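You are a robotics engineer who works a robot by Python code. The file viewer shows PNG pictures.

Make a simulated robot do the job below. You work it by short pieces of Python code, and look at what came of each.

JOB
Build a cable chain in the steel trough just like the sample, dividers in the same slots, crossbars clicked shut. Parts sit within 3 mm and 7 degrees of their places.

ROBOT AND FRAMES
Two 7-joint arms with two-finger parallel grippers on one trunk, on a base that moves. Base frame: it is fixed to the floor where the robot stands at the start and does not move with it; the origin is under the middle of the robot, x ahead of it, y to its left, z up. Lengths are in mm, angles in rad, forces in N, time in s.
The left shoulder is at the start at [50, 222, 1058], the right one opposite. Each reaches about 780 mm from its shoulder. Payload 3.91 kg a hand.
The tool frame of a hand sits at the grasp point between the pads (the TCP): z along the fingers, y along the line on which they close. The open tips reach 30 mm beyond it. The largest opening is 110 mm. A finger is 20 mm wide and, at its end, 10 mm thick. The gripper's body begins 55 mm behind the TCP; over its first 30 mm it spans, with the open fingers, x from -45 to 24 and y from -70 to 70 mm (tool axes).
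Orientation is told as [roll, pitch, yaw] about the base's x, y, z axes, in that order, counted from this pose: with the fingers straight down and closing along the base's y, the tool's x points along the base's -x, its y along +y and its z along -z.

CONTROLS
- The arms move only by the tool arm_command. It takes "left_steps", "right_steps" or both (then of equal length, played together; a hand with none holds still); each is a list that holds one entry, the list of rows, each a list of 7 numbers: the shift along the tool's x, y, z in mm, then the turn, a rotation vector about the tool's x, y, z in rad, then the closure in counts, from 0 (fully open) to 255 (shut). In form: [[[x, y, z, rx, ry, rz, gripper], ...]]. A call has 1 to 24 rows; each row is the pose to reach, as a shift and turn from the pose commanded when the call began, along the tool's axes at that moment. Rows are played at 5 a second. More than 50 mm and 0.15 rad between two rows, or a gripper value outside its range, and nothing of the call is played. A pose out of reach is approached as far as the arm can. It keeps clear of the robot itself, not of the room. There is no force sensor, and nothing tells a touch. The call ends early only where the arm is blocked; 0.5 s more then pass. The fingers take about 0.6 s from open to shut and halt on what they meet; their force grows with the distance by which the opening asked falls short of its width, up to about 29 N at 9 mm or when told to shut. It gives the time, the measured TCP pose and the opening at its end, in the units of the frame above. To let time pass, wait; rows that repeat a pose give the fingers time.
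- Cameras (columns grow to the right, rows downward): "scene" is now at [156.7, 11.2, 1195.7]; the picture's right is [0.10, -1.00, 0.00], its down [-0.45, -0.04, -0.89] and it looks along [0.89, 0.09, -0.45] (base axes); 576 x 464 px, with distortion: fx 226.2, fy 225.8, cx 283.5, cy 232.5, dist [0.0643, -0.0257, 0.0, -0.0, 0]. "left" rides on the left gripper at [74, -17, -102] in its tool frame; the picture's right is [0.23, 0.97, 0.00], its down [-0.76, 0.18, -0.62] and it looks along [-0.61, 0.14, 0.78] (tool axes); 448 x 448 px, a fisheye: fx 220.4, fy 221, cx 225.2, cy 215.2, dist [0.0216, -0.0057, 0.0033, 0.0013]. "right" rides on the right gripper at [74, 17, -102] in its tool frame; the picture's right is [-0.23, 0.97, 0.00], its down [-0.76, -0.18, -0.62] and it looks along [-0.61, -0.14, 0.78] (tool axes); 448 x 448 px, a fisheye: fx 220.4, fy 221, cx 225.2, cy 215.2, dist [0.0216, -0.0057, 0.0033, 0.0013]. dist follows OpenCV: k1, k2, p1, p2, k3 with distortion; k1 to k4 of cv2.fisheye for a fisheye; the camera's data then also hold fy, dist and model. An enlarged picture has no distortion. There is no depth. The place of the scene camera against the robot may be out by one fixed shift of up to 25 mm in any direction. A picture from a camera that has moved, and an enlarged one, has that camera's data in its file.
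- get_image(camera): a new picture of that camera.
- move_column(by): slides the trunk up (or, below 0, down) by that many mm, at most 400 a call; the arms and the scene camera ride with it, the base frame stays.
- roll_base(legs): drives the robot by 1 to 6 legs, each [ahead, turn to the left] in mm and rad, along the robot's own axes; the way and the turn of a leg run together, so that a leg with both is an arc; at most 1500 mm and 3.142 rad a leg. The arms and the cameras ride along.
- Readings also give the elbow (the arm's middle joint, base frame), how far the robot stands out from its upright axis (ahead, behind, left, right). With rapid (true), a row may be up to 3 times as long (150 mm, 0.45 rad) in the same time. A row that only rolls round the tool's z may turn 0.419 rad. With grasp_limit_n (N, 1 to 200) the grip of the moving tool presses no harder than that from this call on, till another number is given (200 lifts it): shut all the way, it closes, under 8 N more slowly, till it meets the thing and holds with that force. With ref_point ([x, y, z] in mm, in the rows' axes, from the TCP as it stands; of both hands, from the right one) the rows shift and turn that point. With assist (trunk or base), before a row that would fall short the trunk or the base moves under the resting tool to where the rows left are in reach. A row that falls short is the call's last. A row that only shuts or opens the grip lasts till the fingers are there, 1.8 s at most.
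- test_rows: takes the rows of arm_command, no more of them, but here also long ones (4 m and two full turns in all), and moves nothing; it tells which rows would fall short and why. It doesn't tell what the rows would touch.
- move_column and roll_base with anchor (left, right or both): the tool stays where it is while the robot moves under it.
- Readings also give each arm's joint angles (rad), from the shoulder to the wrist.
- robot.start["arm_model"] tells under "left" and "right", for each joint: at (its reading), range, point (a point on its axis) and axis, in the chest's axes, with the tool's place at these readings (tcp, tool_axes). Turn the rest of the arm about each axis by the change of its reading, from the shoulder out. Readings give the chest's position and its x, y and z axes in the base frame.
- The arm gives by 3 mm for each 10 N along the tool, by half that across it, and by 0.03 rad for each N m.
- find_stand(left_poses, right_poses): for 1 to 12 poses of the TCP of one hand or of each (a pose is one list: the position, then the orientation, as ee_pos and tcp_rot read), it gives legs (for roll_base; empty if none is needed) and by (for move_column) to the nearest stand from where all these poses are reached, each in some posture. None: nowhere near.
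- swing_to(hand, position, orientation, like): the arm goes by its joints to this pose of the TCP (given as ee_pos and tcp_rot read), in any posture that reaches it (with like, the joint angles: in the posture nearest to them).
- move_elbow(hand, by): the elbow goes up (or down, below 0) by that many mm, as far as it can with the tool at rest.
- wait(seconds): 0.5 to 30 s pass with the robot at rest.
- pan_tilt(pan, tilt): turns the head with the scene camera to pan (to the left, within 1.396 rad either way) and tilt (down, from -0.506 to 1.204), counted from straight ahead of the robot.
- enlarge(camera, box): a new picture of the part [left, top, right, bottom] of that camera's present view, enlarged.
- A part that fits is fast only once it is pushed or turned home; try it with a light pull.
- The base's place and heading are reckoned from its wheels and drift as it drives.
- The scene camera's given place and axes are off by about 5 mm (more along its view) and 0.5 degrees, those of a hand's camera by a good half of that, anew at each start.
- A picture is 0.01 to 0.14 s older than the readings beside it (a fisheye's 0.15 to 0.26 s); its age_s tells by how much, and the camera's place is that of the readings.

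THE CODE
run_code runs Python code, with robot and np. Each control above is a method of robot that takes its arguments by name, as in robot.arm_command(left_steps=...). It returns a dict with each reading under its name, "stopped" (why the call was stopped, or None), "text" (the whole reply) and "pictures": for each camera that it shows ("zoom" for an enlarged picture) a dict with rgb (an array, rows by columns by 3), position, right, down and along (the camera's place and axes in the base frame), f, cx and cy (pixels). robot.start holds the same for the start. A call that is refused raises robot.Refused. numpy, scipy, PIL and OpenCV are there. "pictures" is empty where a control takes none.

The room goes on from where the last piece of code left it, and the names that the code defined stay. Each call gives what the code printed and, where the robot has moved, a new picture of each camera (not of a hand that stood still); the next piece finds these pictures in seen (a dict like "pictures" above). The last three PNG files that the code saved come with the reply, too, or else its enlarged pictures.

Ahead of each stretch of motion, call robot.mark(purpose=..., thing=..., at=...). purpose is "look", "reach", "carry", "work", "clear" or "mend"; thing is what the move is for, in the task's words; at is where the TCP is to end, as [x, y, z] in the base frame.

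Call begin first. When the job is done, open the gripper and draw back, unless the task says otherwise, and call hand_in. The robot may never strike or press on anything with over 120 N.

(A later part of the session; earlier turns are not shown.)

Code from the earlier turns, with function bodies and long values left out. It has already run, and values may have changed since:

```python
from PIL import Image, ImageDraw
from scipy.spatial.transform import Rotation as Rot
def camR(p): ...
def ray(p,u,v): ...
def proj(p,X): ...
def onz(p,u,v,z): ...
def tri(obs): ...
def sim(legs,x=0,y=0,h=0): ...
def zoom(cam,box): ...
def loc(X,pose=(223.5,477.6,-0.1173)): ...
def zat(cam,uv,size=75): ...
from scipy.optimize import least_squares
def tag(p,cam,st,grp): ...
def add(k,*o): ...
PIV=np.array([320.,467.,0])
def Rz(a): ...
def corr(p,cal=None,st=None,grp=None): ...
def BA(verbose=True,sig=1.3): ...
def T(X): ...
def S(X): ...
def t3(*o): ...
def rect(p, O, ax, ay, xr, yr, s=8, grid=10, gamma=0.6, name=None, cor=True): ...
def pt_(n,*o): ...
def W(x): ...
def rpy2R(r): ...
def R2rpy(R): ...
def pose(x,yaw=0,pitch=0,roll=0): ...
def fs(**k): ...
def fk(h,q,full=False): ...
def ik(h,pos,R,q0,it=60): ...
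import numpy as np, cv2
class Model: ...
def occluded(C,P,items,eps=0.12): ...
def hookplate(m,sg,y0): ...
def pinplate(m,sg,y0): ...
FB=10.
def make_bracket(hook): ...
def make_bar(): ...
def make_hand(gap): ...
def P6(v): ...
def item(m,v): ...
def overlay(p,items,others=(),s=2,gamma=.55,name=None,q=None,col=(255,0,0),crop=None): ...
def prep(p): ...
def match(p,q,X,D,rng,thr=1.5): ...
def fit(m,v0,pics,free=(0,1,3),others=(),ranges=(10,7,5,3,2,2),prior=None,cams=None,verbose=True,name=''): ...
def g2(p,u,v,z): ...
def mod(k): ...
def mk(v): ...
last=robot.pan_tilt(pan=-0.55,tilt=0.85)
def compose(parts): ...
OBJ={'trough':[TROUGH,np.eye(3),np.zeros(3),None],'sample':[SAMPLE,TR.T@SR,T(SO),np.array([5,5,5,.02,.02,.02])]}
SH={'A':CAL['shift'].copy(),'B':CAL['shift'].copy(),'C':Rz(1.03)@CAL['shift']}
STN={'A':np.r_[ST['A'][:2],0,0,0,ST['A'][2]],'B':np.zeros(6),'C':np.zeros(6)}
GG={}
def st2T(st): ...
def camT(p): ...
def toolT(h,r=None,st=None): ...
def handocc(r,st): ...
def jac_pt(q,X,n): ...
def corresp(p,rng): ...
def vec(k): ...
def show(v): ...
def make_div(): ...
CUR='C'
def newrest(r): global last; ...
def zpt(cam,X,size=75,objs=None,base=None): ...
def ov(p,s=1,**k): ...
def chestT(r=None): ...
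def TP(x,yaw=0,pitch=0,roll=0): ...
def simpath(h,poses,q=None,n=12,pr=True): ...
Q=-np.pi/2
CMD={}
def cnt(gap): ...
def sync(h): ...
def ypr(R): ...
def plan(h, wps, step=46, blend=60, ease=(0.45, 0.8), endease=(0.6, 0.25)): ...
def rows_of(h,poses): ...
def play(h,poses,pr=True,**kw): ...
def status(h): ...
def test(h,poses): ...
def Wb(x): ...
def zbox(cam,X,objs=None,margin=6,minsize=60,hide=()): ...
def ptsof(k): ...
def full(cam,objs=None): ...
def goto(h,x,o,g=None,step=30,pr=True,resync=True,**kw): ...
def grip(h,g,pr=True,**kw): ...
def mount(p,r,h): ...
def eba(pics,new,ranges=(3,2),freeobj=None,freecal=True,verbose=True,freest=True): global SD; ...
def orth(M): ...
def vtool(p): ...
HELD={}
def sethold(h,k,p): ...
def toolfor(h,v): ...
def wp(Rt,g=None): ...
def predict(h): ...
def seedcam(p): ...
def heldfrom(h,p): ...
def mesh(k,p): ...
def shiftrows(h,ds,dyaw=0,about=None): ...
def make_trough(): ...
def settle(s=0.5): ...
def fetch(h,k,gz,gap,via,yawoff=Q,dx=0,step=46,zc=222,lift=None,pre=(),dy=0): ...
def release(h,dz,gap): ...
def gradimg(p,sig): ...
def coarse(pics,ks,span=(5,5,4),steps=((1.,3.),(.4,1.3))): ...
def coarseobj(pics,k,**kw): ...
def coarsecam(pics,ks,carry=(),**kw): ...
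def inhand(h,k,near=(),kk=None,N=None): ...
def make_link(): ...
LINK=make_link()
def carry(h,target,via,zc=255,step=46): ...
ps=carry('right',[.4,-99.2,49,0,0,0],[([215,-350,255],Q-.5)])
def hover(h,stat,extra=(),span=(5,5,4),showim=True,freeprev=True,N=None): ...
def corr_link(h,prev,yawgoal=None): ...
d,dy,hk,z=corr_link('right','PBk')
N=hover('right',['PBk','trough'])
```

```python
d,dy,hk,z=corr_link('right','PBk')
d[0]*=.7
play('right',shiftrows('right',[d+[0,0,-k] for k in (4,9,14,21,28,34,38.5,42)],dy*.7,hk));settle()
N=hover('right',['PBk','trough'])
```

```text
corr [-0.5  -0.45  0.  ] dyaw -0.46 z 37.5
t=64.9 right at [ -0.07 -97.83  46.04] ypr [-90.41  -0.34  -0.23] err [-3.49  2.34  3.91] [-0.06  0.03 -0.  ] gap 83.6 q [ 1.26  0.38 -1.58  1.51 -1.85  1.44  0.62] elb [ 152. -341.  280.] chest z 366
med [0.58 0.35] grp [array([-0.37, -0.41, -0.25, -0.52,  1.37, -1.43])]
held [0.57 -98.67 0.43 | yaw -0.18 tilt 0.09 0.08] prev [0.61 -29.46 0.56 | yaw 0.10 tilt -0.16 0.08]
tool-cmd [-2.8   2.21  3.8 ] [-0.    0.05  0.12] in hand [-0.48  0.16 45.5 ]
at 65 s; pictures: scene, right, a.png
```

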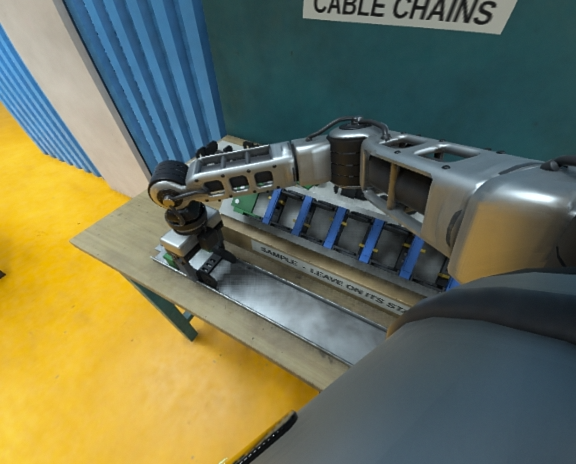

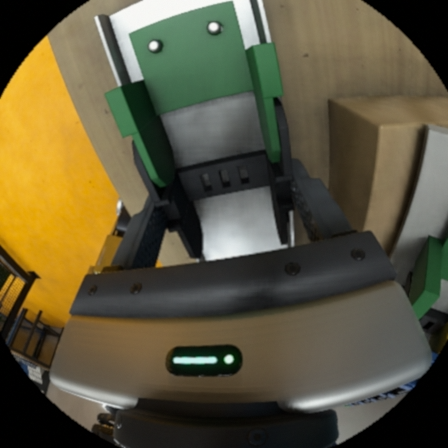

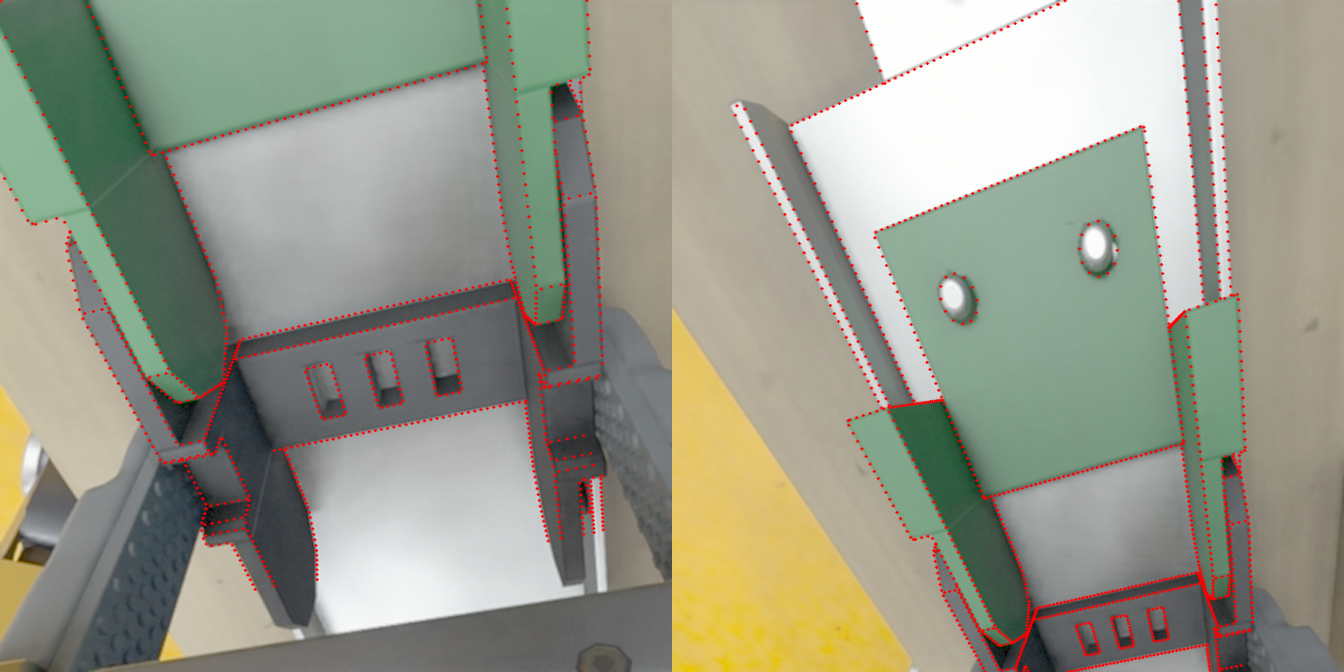

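```python
robot.mark(purpose='work',thing='the first chain link: light pull to try the joint',at=Wb(CMD['right'][1]+[0,0,8]))
play('right',shiftrows('right',[(0,0,4.5),(0,0,8)]));settle()
OBJ['PBk'][3]=np.array([2,2,2,.03,.01,.03])
N=hover('right',['PBk','trough'],showim=False)
pq=zbox('scene',np.vstack([ptsof('PBk'),ptsof('L1k')]),['PBk','trough'])
Image.fromarray(np.hstack([pq['rgb'][:448],N[1]['rgb']])).save('a.png')
```

```text
t=66.1 right at [  0.36 -98.89  48.74] ypr [-90.36  -0.4   -0.34] err [-3.06  1.28 -1.39] [-0.11  0.15  0.05] gap 83.6 q [ 1.27  0.39 -1.57  1.53 -1.84  1.45  0.63] elb [ 151. -340.  279.] chest z 365
med [0.54 0.31] grp [array([ 0.04, -1.93, -1.14,  0.36,  0.47, -0.35])]
held [0.58 -99.52 3.79 | yaw -0.17 tilt -0.11 0.15] prev [0.40 -29.51 0.57 | yaw -0.16 tilt -0.15 0.07]
tool-cmd [-2.73  1.59 -0.69] [-0.13  0.1   0.15] in hand [-0.62  0.14 45.65]
at 67 s; pictures: scene, right, a.png
```

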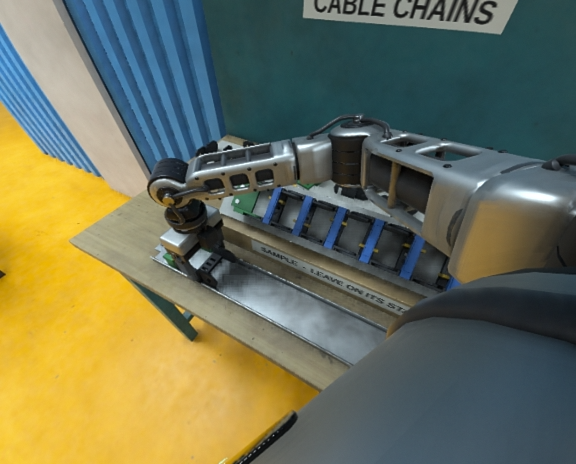

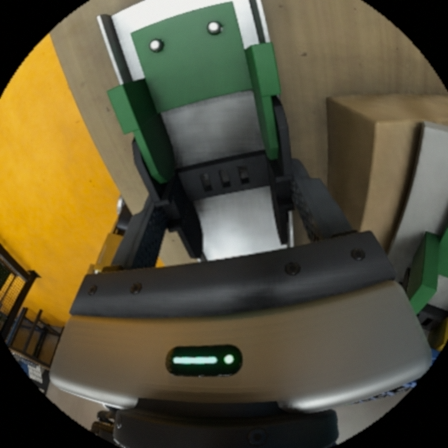

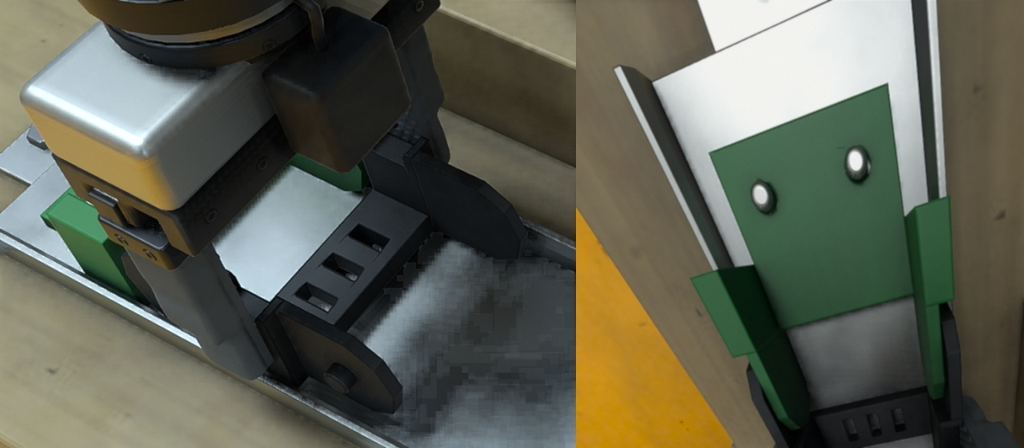

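```python
robot.mark(purpose='work',thing='the first chain link: press home and try it',at=Wb(CMD['right'][1]+[0,0,-3]))
play('right',shiftrows('right',[(0,0,-5),(0,0,-10),(0,0,-14)]));settle()
N=hover('right',['PBk','trough'],showim=False)
play('right',shiftrows('right',[(0,0,7),(0,0,13.5)]));settle()
N=hover('right',['PBk','trough'],showim=False)
Image.fromarray(N[0]['rgb']).save('a.png')
```

```text
t=67.5 right at [  0.64 -99.56  45.54] ypr [-90.41  -0.28  -0.17] err [-2.78  0.61  9.41] [-0.   -0.02 -0.  ] gap 83.6 q [ 1.26  0.38 -1.57  1.51 -1.85  1.44  0.62] elb [ 149. -340.  278.] chest z 365
med [0.58 0.31] grp [array([-0.1 , -1.02,  0.03,  0.02,  0.28, -0.15])]
held [0.59 -99.07 0.45 | yaw -0.19 tilt -0.05 0.09] prev [0.42 -29.49 0.52 | yaw -0.14 tilt -0.20 0.14]
tool-cmd [-2.78  1.93  9.83] [-0.1   0.08  0.13] in hand [-0.52  0.17 45.52]
t=68.7 right at [  0.88 -98.22  47.84] ypr [-90.41  -0.4   -0.29] err [-2.53  1.95 -1.79] [-0.11  0.09 -0.  ] gap 83.6 q [ 1.26  0.39 -1.57  1.52 -1.84  1.45  0.62] elb [ 150. -341.  281.] chest z 365
med [0.54 0.31] grp [array([-0.79, -1.17,  0.24, -0.26,  0.77, -1.18])]
held [0.60 -99.25 3.14 | yaw -0.18 tilt -0.01 0.04] prev [0.44 -29.52 0.50 | yaw -0.15 tilt -0.09 -0.04]
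tool-cmd [-2.79  1.8  -0.89] [-0.07  0.02  0.14] in hand [-0.61  0.15 45.61]
at 69 s; pictures: scene, a.png
```

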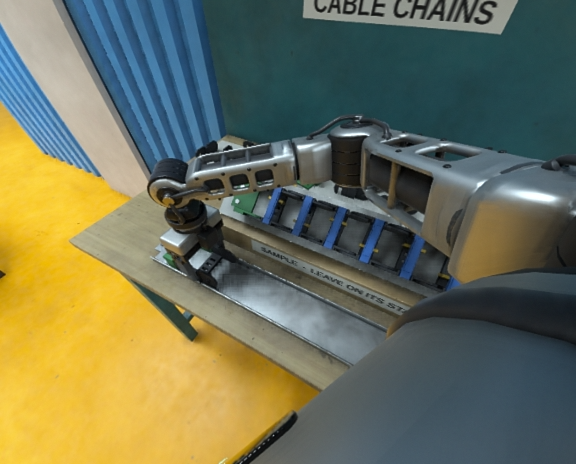

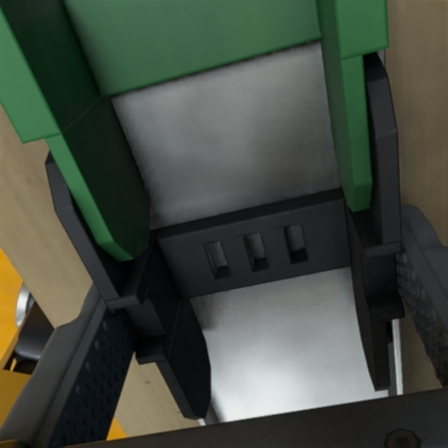

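```python
def sethold(h,k,p):
    R,t=vtool(p);HELD[h]=(k,R.T@OBJ[k][1],R.T@(OBJ[k][2]-t))
def placed(k,z=None):
    v=vec(k);v[4:]=0;v[2]=.45 if z is None else z;OBJ[k][1:3]=P6(v);OBJ[k][3]=np.array([1.5,1.5,.3,.002,.002,.02])
CMD['right']=vtool(N[0]);placed('PBk');placed('L1k')
robot.mark(purpose='clear',thing='the first chain link',at=Wb([0,-99,222]))
play('right',release('right',-3.3,100),pr=False)
ps,c=fetch('right','L2',50,100,[([215,-300,225],Q)])
robot.mark(purpose='reach',thing='the second chain link',at=Wb(c))
play('right',ps+[ps[-1][:2]+(255,)])
N=None
seen['right']=robot.get_image(camera='right')['pictures']['right']
N=inhand('right','L2',['L3'])
Image.fromarray(ov(N[0],1,gamma=.45)).save('a.png')
```

```text
t=75.3 right at [ 437.21 -452.44   57.72] ypr [-89.96   0.12  -0.06] err [-0.06 -0.94  0.72] [ 0.12  0.06 -0.01] gap 83.3 q [ 1.07  1.39 -1.4   1.08 -1.5   1.25 -0.87] elb [ 215. -619.  336.] chest z 369
med [0.52 0.43] grp [array([ 2.61, -1.42,  0.77,  0.2 ,  0.89, -0.09])]
[438.61 -451.61 6.58 | yaw 0.10 tilt 0.00 0.00] tool-cmd [ 1.36 -1.66  0.01] [0.11 0.03 0.01] in hand [ 1.46  0.   50.43] [-0.02 -0.1  -0.03]
at 75 s; pictures: scene, right, a.png
```

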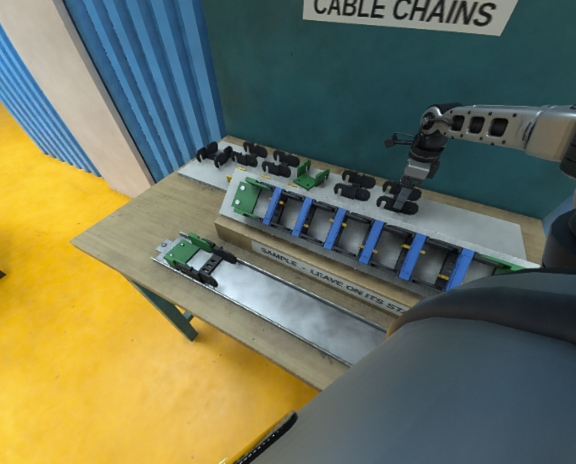

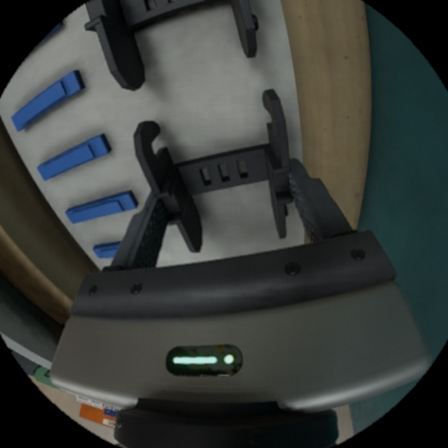

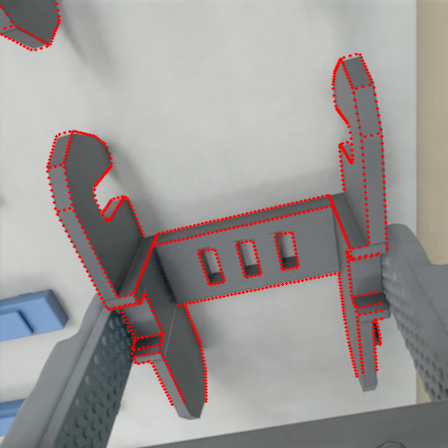

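```python
def carry_link(h,prev,name,via,z=48,**kw):
    b=vec(prev);tgt=[b[0]*.7,b[1]-69.8,z,0,0,0];ps=carry(h,tgt,via,**kw)
    robot.mark(purpose='carry',thing=name,at=Wb(toolfor(h,[tgt[0],tgt[1],0,0,0,0])[1]))
    play(h,ps);settle();OBJ[HELD[h][0]][3]=np.array([2,2,2,.002,.002,.02])
carry_link('right','L1k','the second chain link',[([230,-320,255],Q)])
N=hover('right',['L1k','PBk','trough'])
```

```text
t=79.9 right at [   0.32 -170.2    96.63] ypr [-89.96   0.12  -0.06] err [-0.11  0.4  -1.79] [0.01 0.03 0.08] gap 83.2 q [ 1.33  0.6  -1.57  1.92 -1.8   1.51  0.79] elb [ 189. -388.  310.] chest z 368
med [0.54 0.48] grp [array([ 0.37,  0.39,  0.37, -1.45, -1.33,  1.91])]
held [0.80 -170.06 48.32 | yaw 0.08 tilt 0.00 0.07] prev [0.45 -99.69 0.70 | yaw -0.17 tilt 0.03 -0.00]
tool-cmd [ 0.35 -1.02  0.15] [-0.08  0.01  0.1 ] in hand [ 1.54  0.06 50.25]
at 80 s; pictures: scene, right, a.png
```

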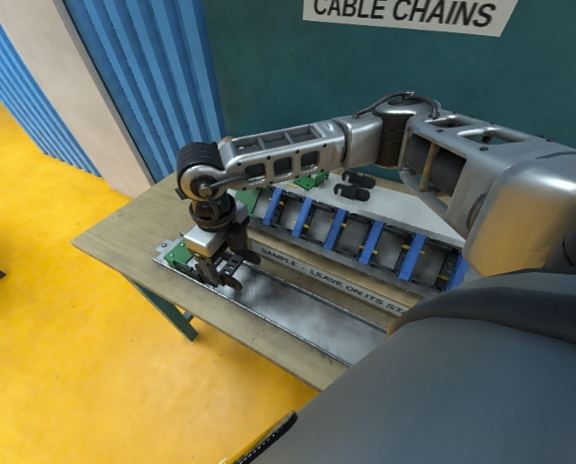

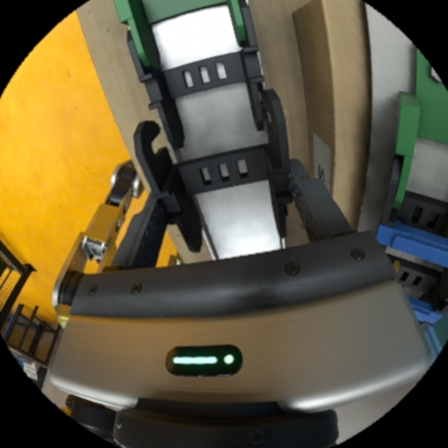

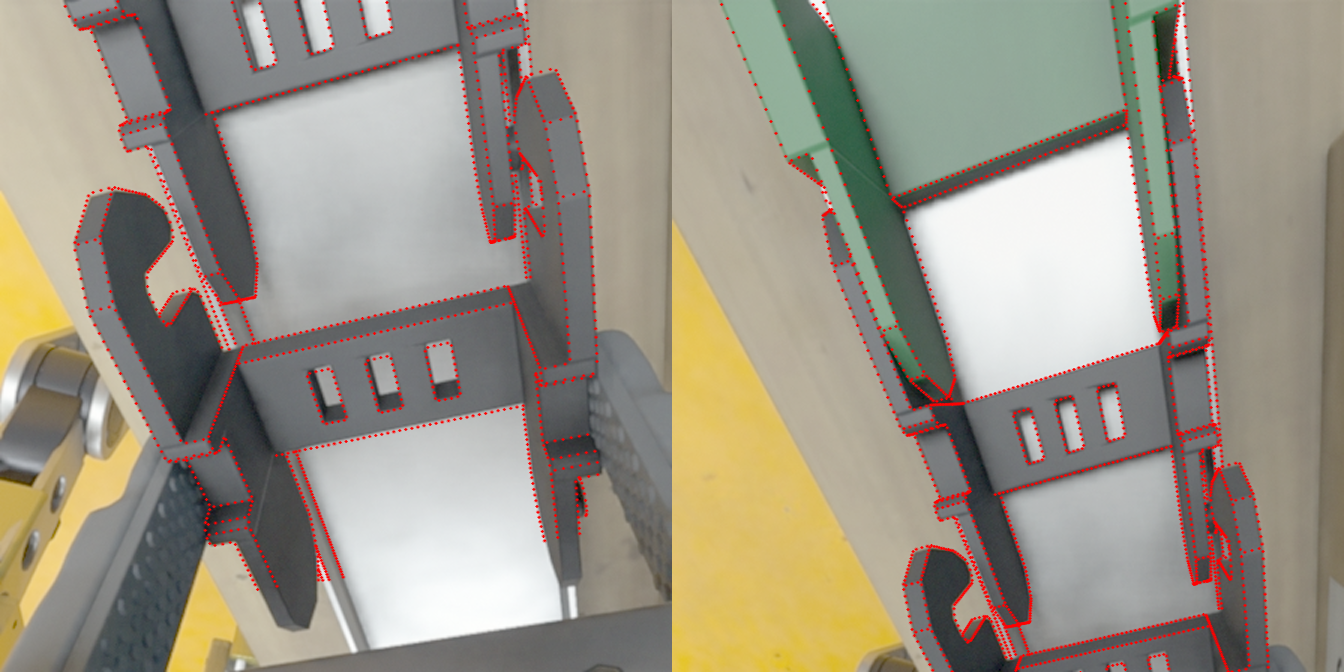

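```python
def engage(h,prev,stat,gain=1.):
    d,dy,hk,z=corr_link(h,prev)
    if abs(dy)<np.radians(.3): dy=0
    d=d*gain;n=z-36.5
    rows=[d+[0,0,-n*f] for f in ((.12,.3,.6,.88,1) if np.linalg.norm(d)>1 else (.25,.55,.85,1))]
    play(h,shiftrows(h,rows,dy,hk),pr=False);settle()
    N=hover(h,[prev]+stat,showim=False);z=vec(HELD[h][0])[2]-vec(prev)[2]
    return N,z
def seat(h,prev,stat):
    d,dy,hk,z=corr_link(h,prev);d[0]*=.6;d[1]*=.8
    play(h,shiftrows(h,[d+[0,0,-(z+2.5)*f] for f in (.12,.26,.42,.62,.8,.93,1)],dy*.6,hk),pr=False);settle()
    return hover(h,[prev]+stat)
N,z=engage('right','L1k',['PBk','trough'])
print(z)
if z<39: N=seat('right','L1k',['PBk','trough'])
```

```text
corr [-0.42  0.37  0.  ] dyaw -0.21 z 48.3
med [0.57 0.51] grp [array([-1.2 , -1.14,  0.13, -1.01, -1.13,  0.69])]
held [0.15 -169.02 37.25 | yaw 0.10 tilt -0.10 -0.14] prev [0.30 -99.58 0.77 | yaw -0.27 tilt 0.07 -0.01]
tool-cmd [-0.07 -0.32  0.25] [-0.15 -0.14  0.08] in hand [ 1.58  0.11 50.3 ]
36.48397774432307
corr [ 0.07 -0.57  0.  ] dyaw -0.15 z 37.3
med [0.55 0.44] grp [array([ 0.19,  0.27, -0.01, -0.16,  0.77, -0.6 ])]
held [0.26 -168.69 0.46 | yaw -0.28 tilt -0.04 -0.01] prev [0.53 -99.22 0.78 | yaw -0.26 tilt 0.07 -0.02]
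tool-cmd [0.2  0.16 2.25] [-0.07 -0.03 -0.19] in hand [ 1.82  0.05 50.11]
at 84 s; pictures: scene, right, a.png
```

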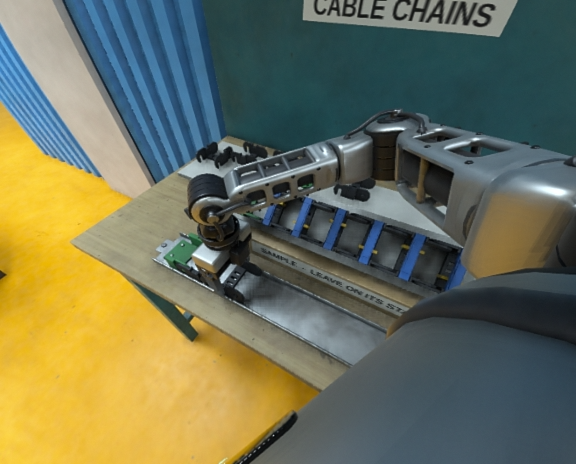

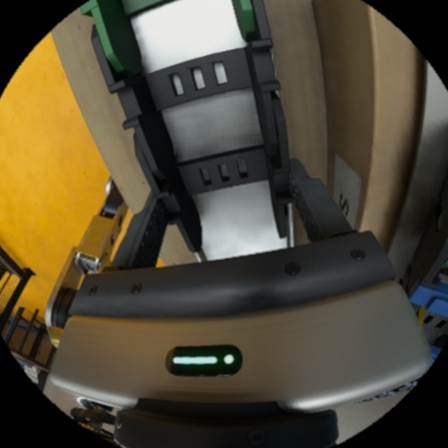

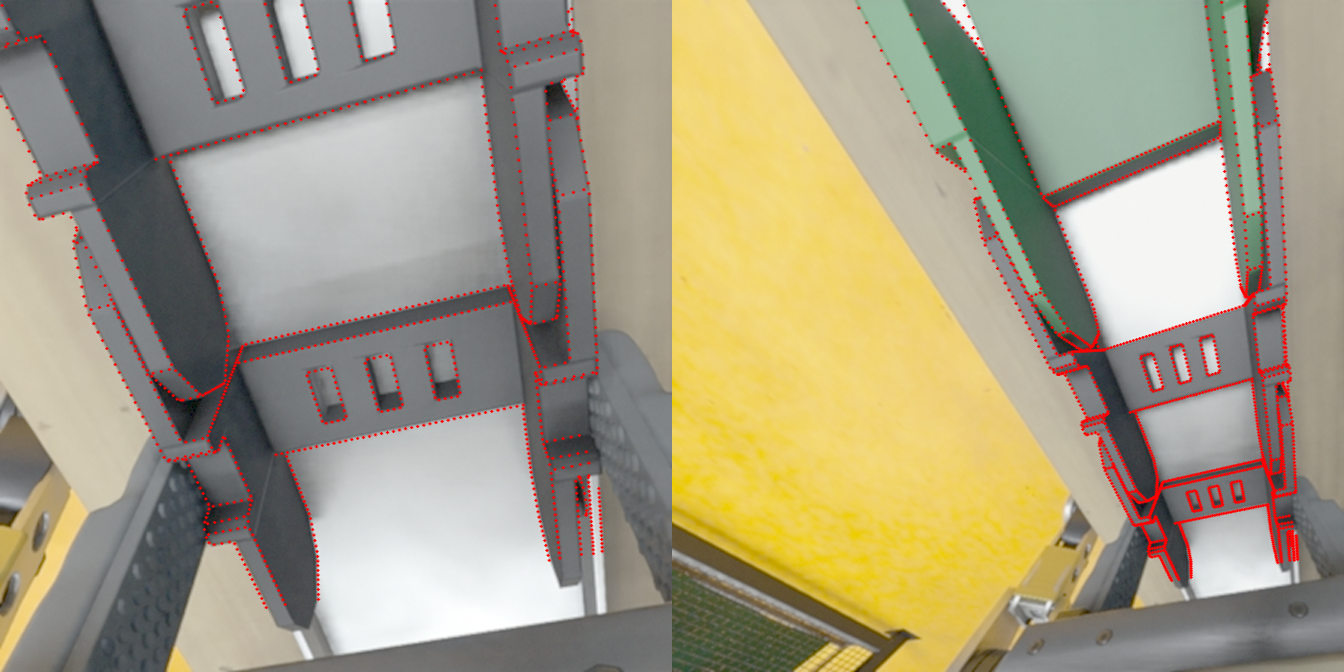

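```python
def letgo(h,k,name,gap=100):
    placed(k);t=CMD[h][1]
    robot.mark(purpose='clear',thing=name,at=Wb([t[0],t[1],222]))
    play(h,release(h,0,gap),pr=False)
def pick(h,k,name,via,near,gz=50,gap=100,**kw):
    ps,c=fetch(h,k,gz,gap,via,**kw)
    robot.mark(purpose='reach',thing=name,at=Wb(c))
    r=play(h,ps+[ps[-1][:2]+(255,)])
    seen[h]=robot.get_image(camera=h)['pictures'][h]
    if r['stopped']: raise Exception('stopped')
    return inhand(h,k,near)
letgo('right','L2k','the second chain link')
N=pick('right','L3','the third chain link',[([215,-260,225],Q)],['B5','HB'])
ok=82<last['right_finger_gap']<85 and N[0]['med']<.65
if ok:
    carry_link('right','L2k','the third chain link',[([230,-270,255],Q)])
    N=hover('right',['L2k','L1k','trough'])
```

```text
t=90.0 right at [ 437.78 -324.06   57.83] ypr [-90.13   0.18  -0.11] err [ 0.64 -2.76  0.83] [ 0.18  0.11 -0.16] gap 83.6 q [ 1.24  1.02 -1.45  0.79 -1.57  1.34 -0.78] elb [ 225. -510.  315.] chest z 367
med [0.54 0.8  0.4 ] grp [array([ 0.62, -1.34,  0.38,  0.6 , -0.67,  0.77])]
[438.12 -321.25 7.03 | yaw -0.13 tilt 0.00 0.00] tool-cmd [ 1.03 -2.11  0.25] [ 0.17  0.19 -0.17] in hand [ 2.01  0.11 50.22] [-0.19 -0.17 -0.01]
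t=94.1 right at [   0.42 -240.99   97.53] ypr [-90.13   0.18  -0.11] err [ 0.18 -0.34 -0.69] [ 0.01 -0.08 -0.12] gap 83.6 q [ 1.31  0.78 -1.6   2.19 -1.84  1.5   0.89] elb [ 209. -438.  310.] chest z 371
med [0.56 0.46] grp [array([-0.39,  0.04, -0.55, -0.42, -0.51,  0.22])]
held [0.52 -239.09 49.42 | yaw -0.17 tilt -0.11 -0.03] prev [0.07 -169.11 0.65 | yaw -0.33 tilt 0.02 -0.01]
tool-cmd [ 0.22 -0.51  1.28] [-0.14 -0.07 -0.16] in hand [ 2.05  0.16 50.08]
at 95 s; pictures: scene, right, a.png
```

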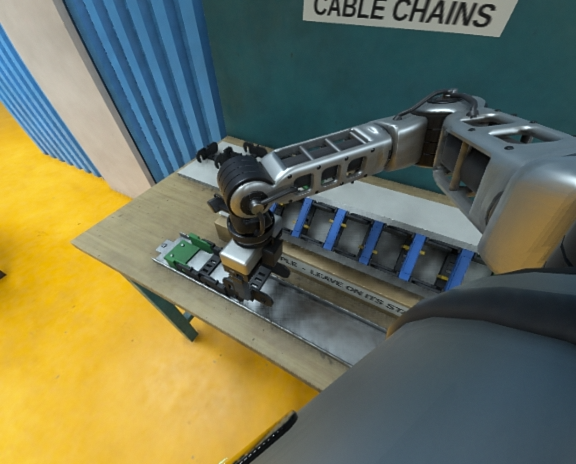

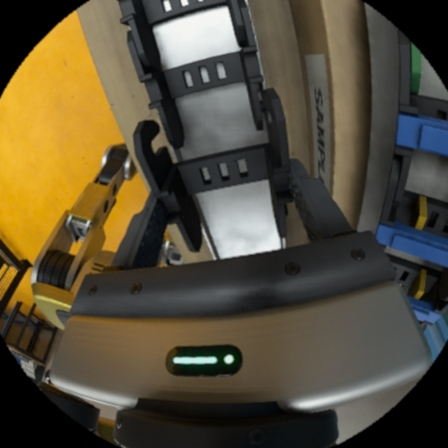

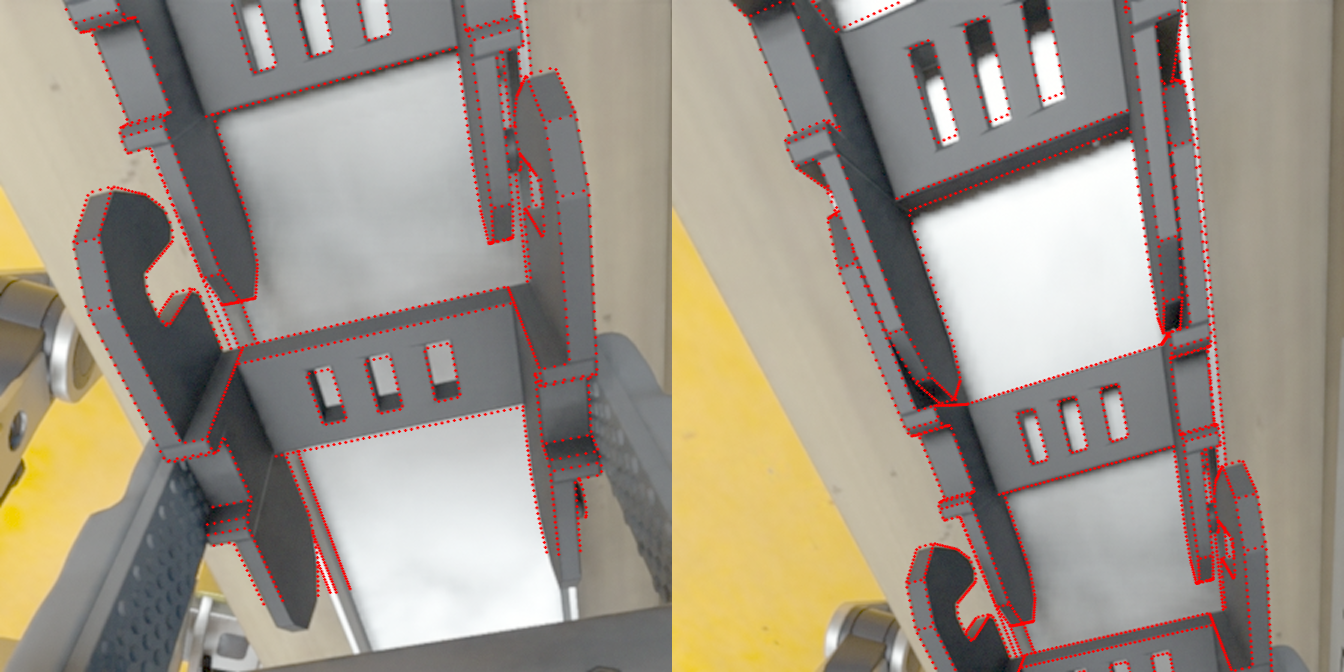

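```python
YB=-0.4
def corr_link(h,prev,yawgoal=None):
    k=HELD[h][0];a=vec(k);b=vec(prev);Ra,ta=OBJ[k][1:3];Rb,tb=OBJ[prev][1:3]
    pin=tb+Rz(b[3])@[0,-35+YB,21];hook=ta+Ra@[0,35,10]
    yg=np.clip(-pin[0]/150,-.004,.004) if yawgoal is None else yawgoal
    d=pin-hook;d[2]=0;print('corr',d,'dyaw %.2f'%np.degrees(yg-a[3]),'z %.1f'%a[2]);return d,yg-a[3],hook,a[2]-b[2]
N,z=engage('right','L2k',['L1k','trough'])
print(z)
if z<39: N=seat('right','L2k',['L1k','trough'])
```

```text
corr [-0.75 -0.45  0.  ] dyaw 0.22 z 49.4
med [0.58 0.49] grp [array([ 1.02, -0.39,  0.67, -1.37,  0.26,  0.2 ])]
held [-0.09 -239.58 36.70 | yaw -0.12 tilt -0.04 0.01] prev [0.15 -169.08 0.80 | yaw -0.35 tilt 0.06 -0.01]
tool-cmd [ 0.36 -0.59  0.9 ] [-0.12 -0.03 -0.15] in hand [ 2.07  0.18 50.15]
35.90779393952194
corr [-0.05  0.09  0.  ] dyaw 0.14 z 36.7
med [0.52 0.42] grp [array([-0.03,  0.14,  0.07, -0.07, -0.52,  1.1 ])]
held [-0.20 -238.86 0.40 | yaw -0.02 tilt -0.09 -0.04] prev [0.06 -169.20 0.75 | yaw -0.13 tilt 0.07 0.01]
tool-cmd [ 0.24 -0.23  2.8 ] [-0.12 -0.07 -0.07] in hand [ 2.35  0.15 49.95]
at 98 s; pictures: scene, right, a.png
```

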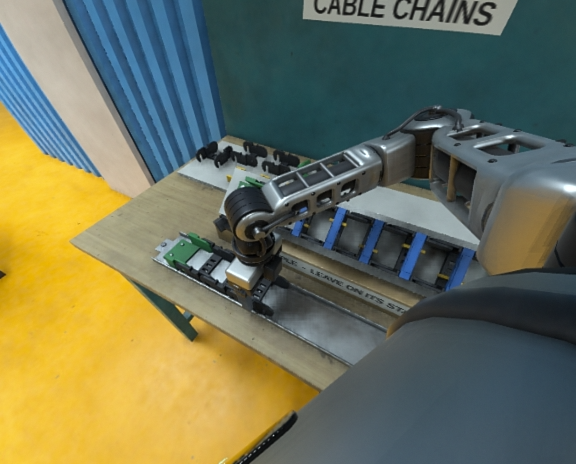

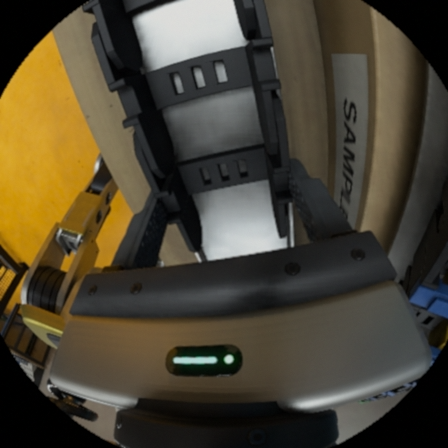

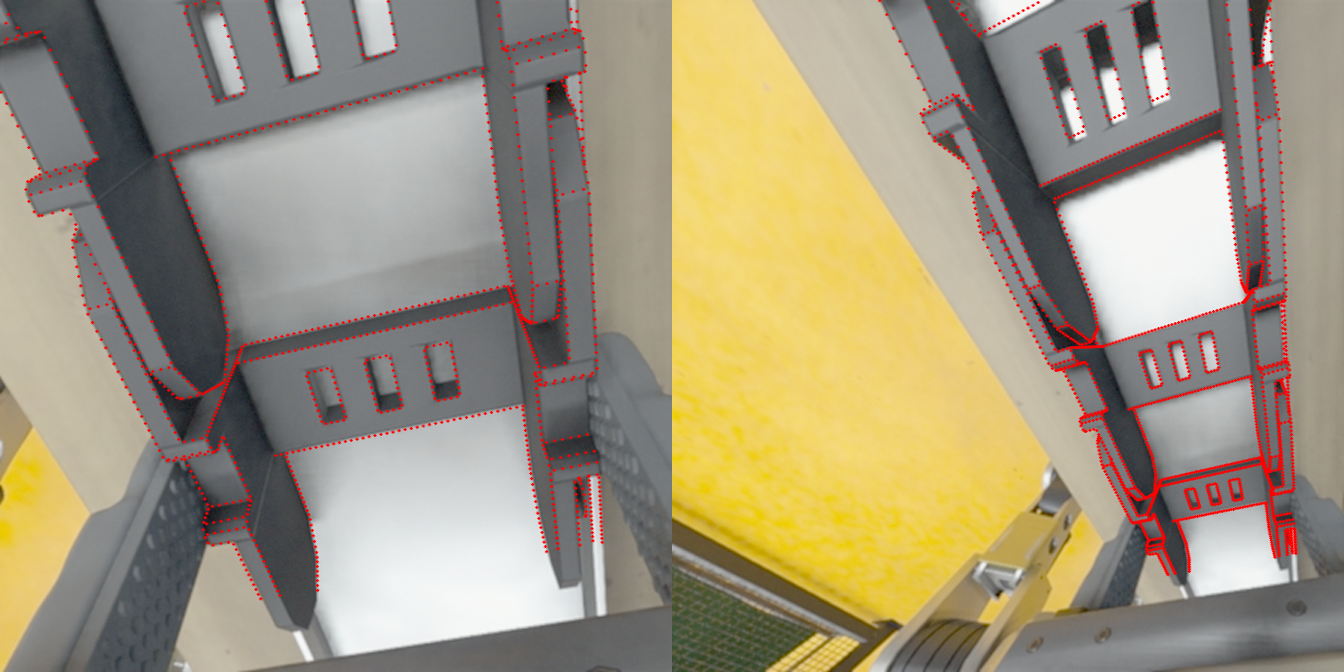

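```python
pcam=zbox('scene',[CMD['right'][1]+[0,90,110],CMD['right'][1]+[0,-60,0],CMD['right'][1]+[0,0,200]],['trough'])
letgo('right','L3k','the third chain link')
R,t=CMD['right'];Rc,tc=chestT();park=tc+Rc@[360,-150,0];park[2]=340
ps=plan('right',[([t[0],t[1],200],ypr(R)),(park,np.radians(-60))],blend=80)
robot.mark(purpose='clear',thing='the third chain link',at=Wb(park))
play('right',ps)
def simat(h,base,poses,q=None):
    global chestT
    keep=chestT;chestT=lambda r=None:(Rz(np.radians(base[2])),np.array([base[0],base[1],366.]))
    try: return simpath(h,poses,q)
    finally: chestT=keep
q=simat('left',(-284,-140,-60),[TP([230,-200,260],Q),TP([437,-61,57],Q),TP([230,-250,255],Q),TP([0,-310,245],Q),TP([0,-310,50],Q),TP([230,-200,225],Q),TP([436,69,57],Q),TP([230,-200,255],Q),TP([0,-380,50],Q),TP([230,-150,225],Q+.7),TP([380,179,57],0),TP([230,-200,255],Q+.7),TP([0,-450,50],Q),TP([230,-330,225],Q-.9),TP([421,-174,57],Q-1.82),TP([230,-330,255],Q-.9),TP([0,-520,245],Q),TP([0,-520,50],Q)])
```

```text
t=101.3 right at [  27.45 -221.96  338.83] ypr [-59.82  -0.28   0.17] err [-0.07  0.24 -1.17] [-0.16 -0.29  0.18] gap 100.6 q [ 1.94  0.75 -1.44  1.97 -1.16  1.81  0.23] elb [ 206. -436.  454.] chest z 368
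[ 230. -200.  260.] q [ 0.45  1.48 -0.07  2.17 -1.45  1.95 -2.92] err 49.1 elbow [205.22  49.6  348.8 ] d 308
[437. -61.  57.] q [ 0.29  1.88 -1.24  1.83 -2.2   0.44 -2.92] err 186.2 elbow [176.67  84.89 437.78] d 389
[ 230. -250.  255.] q [-0.23  1.97  0.26  2.13 -1.32  1.38 -2.92] err 147.4 elbow [192.05  24.24 479.22] d 319
[   0. -310.  245.] q [-1.11  2.24  1.38  2.37 -1.25  1.49 -2.23] err 41.2 elbow [ 215.43 -118.5   451.64] d 256
[   0. -310.   50.] q [-1.12  2.48  0.57  2.35 -1.83  0.79 -2.06] err 28.2 elbow [ 196.46 -180.22  456.27] d 264
[ 230. -200.  225.] q [-0.03  1.49  0.28  2.19 -1.53  1.85 -2.97] err 43.7 elbow [199.97  60.22 345.4 ] d 304
[436.  69.  57.] q [-1.11  2.07 -0.85  0.98 -2.58 -0.91 -2.11] err 196.7 elbow [226.88 -43.35 411.29] d 535
[ 230. -200.  255.] q [-0.27  2.49 -0.77  2.09 -2.83 -0.38 -1.76] err 150.0 elbow [135.76 -41.16 583.02] d 328
[   0. -380.   50.] q [-1.11  2.52  0.66  2.18 -1.61  0.78 -2.26] err 142.8 elbow [ 189.62 -191.22  461.94] d 306
[ 230. -150.  225.] q [ 0.5   2.13 -0.66  2.16 -1.2   1.24 -2.75] err 26.1 elbow [129.61 106.05 502.9 ] d 311
[380. 179.  57.] q [ 2.01  2.17 -2.08  1.12 -1.76  1.37 -2.97] err 43.0 elbow [ 87.05 172.42 291.44] d 518
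[ 230. -200.  255.] q [ 1.66  1.63 -1.37  2.07 -1.43  1.82 -2.51] err 8.9 elbow [192.16  76.26 370.15] d 332
[   0. -450.   50.] q [ 1.31  0.53 -1.67  1.76 -1.84  1.4  -2.4 ] err 0.0 elbow [ 177.25 -228.94  295.43] d 404
[ 230. -330.  225.] q [ 1.76  1.02 -1.9   2.36 -1.89  1.55 -2.86] err 205.7 elbow [229.53 -97.98 391.69] d 260
[ 421. -174.   57.] q [ 1.76  0.73 -1.9   2.48 -1.68  1.9  -2.86] err 506.9 elbow [ 208.68 -181.03  403.31] d 227
[ 230. -330.  255.] q [ 1.76  1.02 -1.9   2.37 -1.91  1.56 -2.86] err 477.5 elbow [229.63 -96.93 391.52] d 258
[   0. -520.  245.] q [ 1.93  0.33 -1.85  1.49 -1.22  1.45 -2.58] err 196.1 elbow [ 137.4  -267.54  462.11] d 458
[   0. -520.   50.] q [ 1.59  0.26 -2.04  1.42 -1.47  1.12 -2.54] err 0.0 elbow [ 131.74 -295.06  364.07] d 470
at 101 s; pictures: scene, right, 241_zoom.png
```

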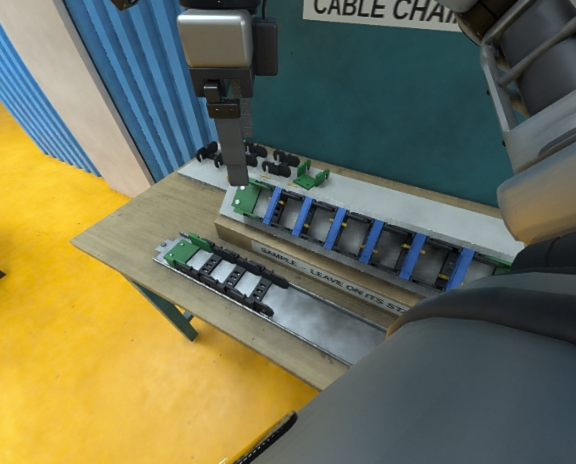

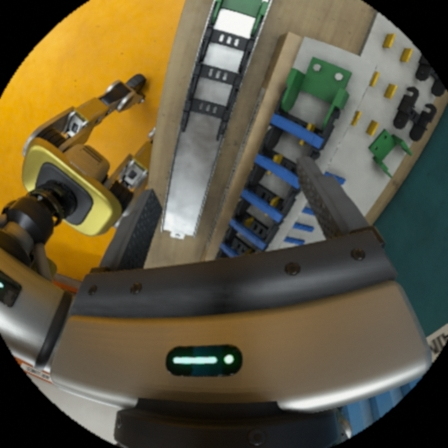

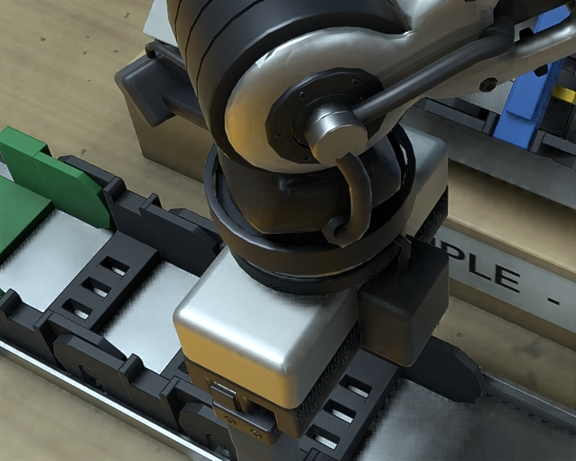

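```python
U=np.pi/2
q=simat('left',(-284,-140,-60),[TP([230,-200,260],.6),TP([437,-61,57],U),TP([230,-200,255],U),TP([0,-310,245],U),TP([0,-310,50],U),TP([230,-200,225],U),TP([436,69,57],U),TP([230,-200,255],U),TP([0,-380,50],U),TP([230,-150,225],U+.7),TP([380,179,57],np.pi),TP([230,-200,255],U+.7),TP([0,-450,50],U),TP([230,-330,225],U-.9),TP([421,-174,57],U-1.82),TP([230,-330,255],U-.9),TP([0,-520,245],U),TP([0,-520,50],U)])
CH=['PBk','L1k','L2k','L3k']
for k in ('PB','PBh','L1','L2','L3'): pass
LIVE=CH+['trough','sample','L4','L5','L6','HB']+['B%d'%i for i in range(6)]
seen['left']=robot.get_image(camera='left')['pictures']['left']
N=[zpt('scene',[0,-40,20],60),zpt('scene',[0,-180,20],60),zpt('left',[0,-40,20],60),zpt('left',[0,-180,20],60)]
for p in N: p['objs']=CH+['trough']
eba(N,N,ranges=(4,2,2),freeobj=CH,freecal=False,freest=False)
for k in CH: print(k,show(vec(k)))
for p in (N[0],N[2]):
    Image.fromarray(p['rgb']).save('a.png' if p is N[0] else 'b.png')
```

```text
[ 230. -200.  260.] q [ 2.07  1.63 -1.75  2.07 -1.44  1.86 -1.03] err 0.0 elbow [193.81  73.38 364.31] d 334
[437. -61.  57.] q [ 1.8   1.57 -2.25  1.12 -1.36  1.16 -1.02] err 0.0 elbow [199.89  61.64 357.13] d 518
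[ 230. -200.  255.] q [ 2.09  1.63 -1.78  2.07 -1.45  1.85 -0.06] err 0.1 elbow [193.23  74.39 362.89] d 332
[   0. -310.  245.] q [ 2.03  0.9  -1.76  2.37 -1.25  1.49  0.91] err 0.0 elbow [ 215.33 -118.43  451.97] d 256
[   0. -310.   50.] q [ 1.58  0.8  -2.11  2.29 -1.94  1.18  1.04] err 0.0 elbow [ 217.92 -161.59  357.63] d 277
[ 230. -200.  225.] q [ 2.13  1.66 -1.92  2.1  -1.51  1.77 -0.07] err 0.0 elbow [189.94  79.77 355.75] d 327
[436.  69.  57.] q [ 2.16  1.85 -2.33  0.98 -1.6   1.33 -1.33] err 0.0 elbow [159.67 115.86 316.55] d 535
[ 230. -200.  255.] q [ 2.14  1.63 -1.83  2.07 -1.45  1.85 -0.06] err 0.0 elbow [193.36  74.15 362.03] d 332
[   0. -380.   50.] q [ 1.59  0.63 -2.05  2.05 -1.79  1.15  0.93] err 0.0 elbow [ 198.55 -208.88  361.05] d 339
[ 230. -150.  225.] q [ 2.12  1.84 -1.84  2.16 -1.54  1.87  0.52] err 0.0 elbow [161.14 117.02 329.38] d 310
[380. 179.  57.] q [ 2.15  2.17 -1.98  1.06 -1.89  1.49  0.01] err 0.0 elbow [ 93.1  163.03 275.63] d 526
[ 230. -200.  255.] q [ 2.17  1.63 -1.86  2.07 -1.45  1.86  0.64] err 0.0 elbow [193.45  73.98 361.51] d 332
[   0. -450.   50.] q [ 1.59  0.46 -2.02  1.76 -1.64  1.13  0.79] err 0.0 elbow [ 170.99 -252.64  363.2 ] d 404
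[ 230. -330.  225.] q [ 2.02  1.19 -1.97  1.8  -1.41  1.56 -0.85] err 0.0 elbow [226.04 -41.25 415.17] d 396
[ 421. -174.   57.] q [ 1.66  1.35 -2.14  1.16 -1.34  1.14 -2.59] err 0.0 elbow [222.62   0.98 362.75] d 512
[ 230. -330.  255.] q [ 2.08  1.17 -1.94  1.78 -1.37  1.63 -0.85] err 0.0 elbow [224.54 -42.05 423.8 ] d 401
[   0. -520.  245.] q [ 1.96  0.32 -1.9   1.49 -1.18  1.42  0.55] err 0.0 elbow [ 133.91 -266.7   470.76] d 458
[   0. -520.   50.] q [ 1.63  0.25 -2.09  1.42 -1.43  1.08  0.6 ] err 0.0 elbow [ 128.43 -297.87  372.41] d 470
med [0.57 0.59 0.54 0.46] grp [array([ 0.91,  1.04, -1.39, -2.05, -1.07,  0.19]), array([ 0.11,  0.92, -0.78,  1.78, -0.29,  0.06])]
PBk [0.10 -29.42 0.31 | yaw -0.12 tilt -0.11 0.00]
L1k [-0.19 -99.34 0.88 | yaw -0.18 tilt -0.06 0.10]
L2k [-0.59 -168.90 0.65 | yaw -0.12 tilt -0.01 0.13]
L3k [-0.73 -238.55 0.47 | yaw -0.02 tilt -0.01 0.06]
at 101 s; pictures: a.png, b.png
```

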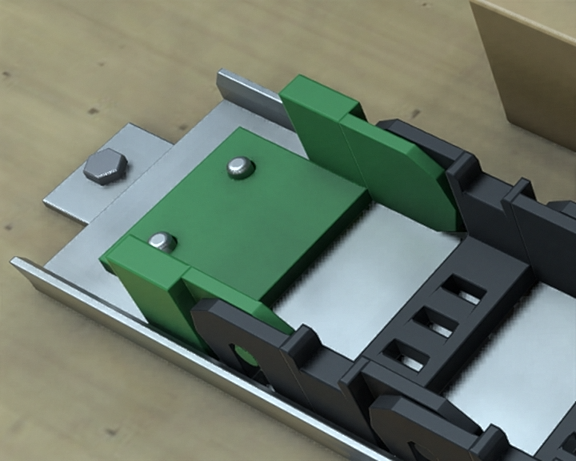

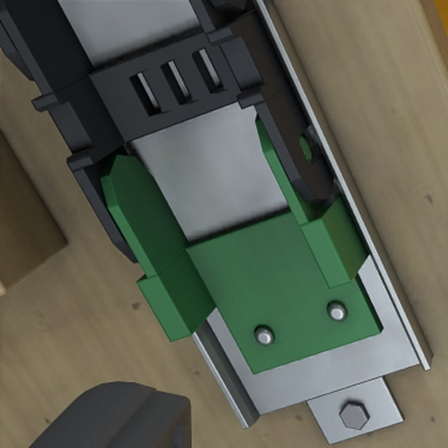

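```python
Rc,tc=chestT();Rm,tt=st2T(CUR);b0=Rm@np.r_[last['robot x, y, heading'][:2],0]+tt;h0=np.arctan2(Rc[1,0],Rc[0,0]);print(b0,np.degrees(h0))
def mk(v): return [[-150,np.pi/2-h0-.01],[v[0],0],[v[1],v[2]]]
s=least_squares(lambda v:(np.array(sim(mk(v),b0[0],b0[1],h0))-[-286,-140,np.radians(-60)])*[1,1,100],[400,50,-2.6])
legs=[[float(a),float(b)] for a,b in mk(s.x)];print(legs,[np.round(sim(legs[:i],b0[0],b0[1],h0),2) for i in (1,2,3)])
robot.mark(purpose='reach',thing='the fourth chain link',at=Wb([437,-61,57]))
r=robot.roll_base(legs=legs);print(r['stopped'],r['robot x, y, heading'])
r=robot.pan_tilt(pan=0.55,tilt=0.85)
CUR='D';STN['D']=STN['C'].copy();SH['D']=SH['C'].copy();newrest(r);print(chestT())
```

```text
[-284.56 -454.17 -867.49] 59.3783318265784
[[-150.0, 0.5244489320793648], [448.09781887923737, 0.0], [47.45688600682373, -2.607993877991494]] [array([-324.44, -596.99,    1.56]), array([-319.95, -148.92,    1.56]), array([-286.  , -140.  ,   -1.05])]
None [408.2, 607.6, -1.166]
(array([[ 0.5 ,  0.87, -0.  ],
       [-0.87,  0.5 , -0.  ],
       [-0.  ,  0.  ,  1.  ]]), array([-286.85, -147.14,  366.83]))
at 113 s; pictures: scene, right, left
```

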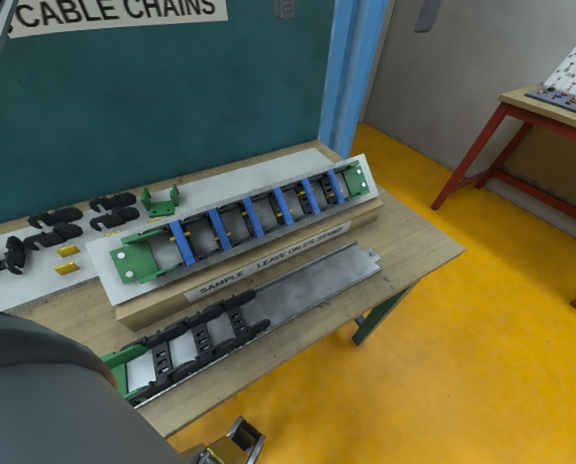

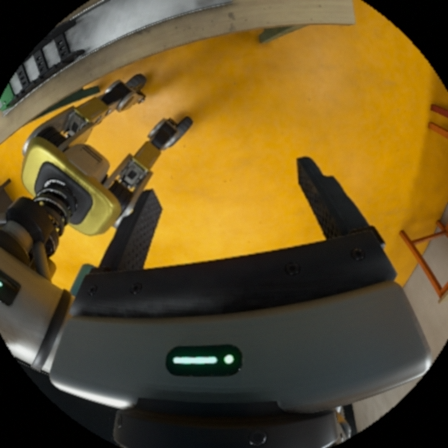

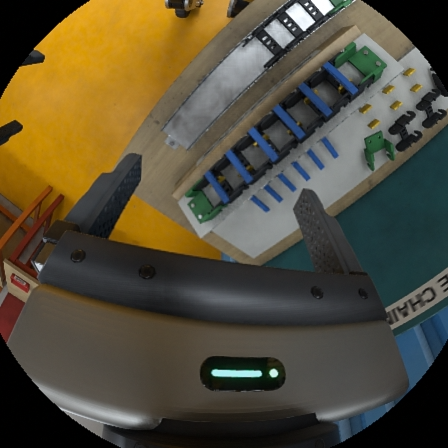

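```python
def relocate(spec,objs,span=(14,14,0)):
    N=[]
    for cam,X,sz in spec:
        p=zpt(cam,X,sz);p['objs']=list(objs);N.append(p)
    Xs=[];Ds=[]
    for p,(cam,X,sz) in zip(N,spec):
        d=coarse([p],objs,span=span,steps=((1.5,3.),(.5,1.3)));print(cam,X,d);Xs.append(X);Ds.append(d)
    Xs=np.array(Xs,float);Ds=np.array(Ds);piv=T(PIV)*[1,1,0]
    s=least_squares(lambda v:(v[:2]+v[2]*1e-3*np.c_[-(Xs[:,1]-piv[1]),Xs[:,0]-piv[0]]+Ds[:,:2]).ravel(),[0,0,0],loss='cauchy',f_scale=1.5)
    STN[CUR][[0,1,5]]+=s.x;print('station',s.x,'res',s.fun.round(1))
    return N
LIVE=CH+['trough','sample','L4','L5','L6','HB']+['B%d'%i for i in range(6)]
N=relocate([('left',[0,-560,0],60),('left',[170,-600,130],60),('left',[170,-150,130],60),('left',[420,-130,20],60),('left',[0,-220,20],60),('scene',[0,-200,20],75),('scene',[170,-150,130],75),('scene',[170,-600,130],60),('scene',[430,-60,20],75),('scene',[400,120,20],60)],LIVE)
```

```text
left [0, -560, 0] [-1.5 -5.   0. ]
left [170, -600, 130] [-1.5 -5.5  0. ]
left [170, -150, 130] [-2.5 -5.5  0. ]
left [420, -130, 20] [-3.  -4.5  0. ]
left [0, -220, 20] [-2.  -6.5  0. ]
scene [0, -200, 20] [-2. -4.  0.]
scene [170, -150, 130] [-2.5 -3.5  0. ]
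scene [170, -600, 130] [-2.  -3.5  0. ]
scene [430, -60, 20] [-2. -3.  0.]
scene [400, 120, 20] [-2.  -2.5  0. ]
station [ 2.04  5.17 -1.67] res [ 0.1 -0.4  0.  -1.2 -0.2 -1.2 -0.7 -0.6  0.2 -1.9  0.2  0.6 -0.2  0.8 -0.5  0.8  0.4  0.9  0.7  1.4]
at 113 s; pictures: 260_zoom.png, 261_zoom.png, 262_zoom.png
```

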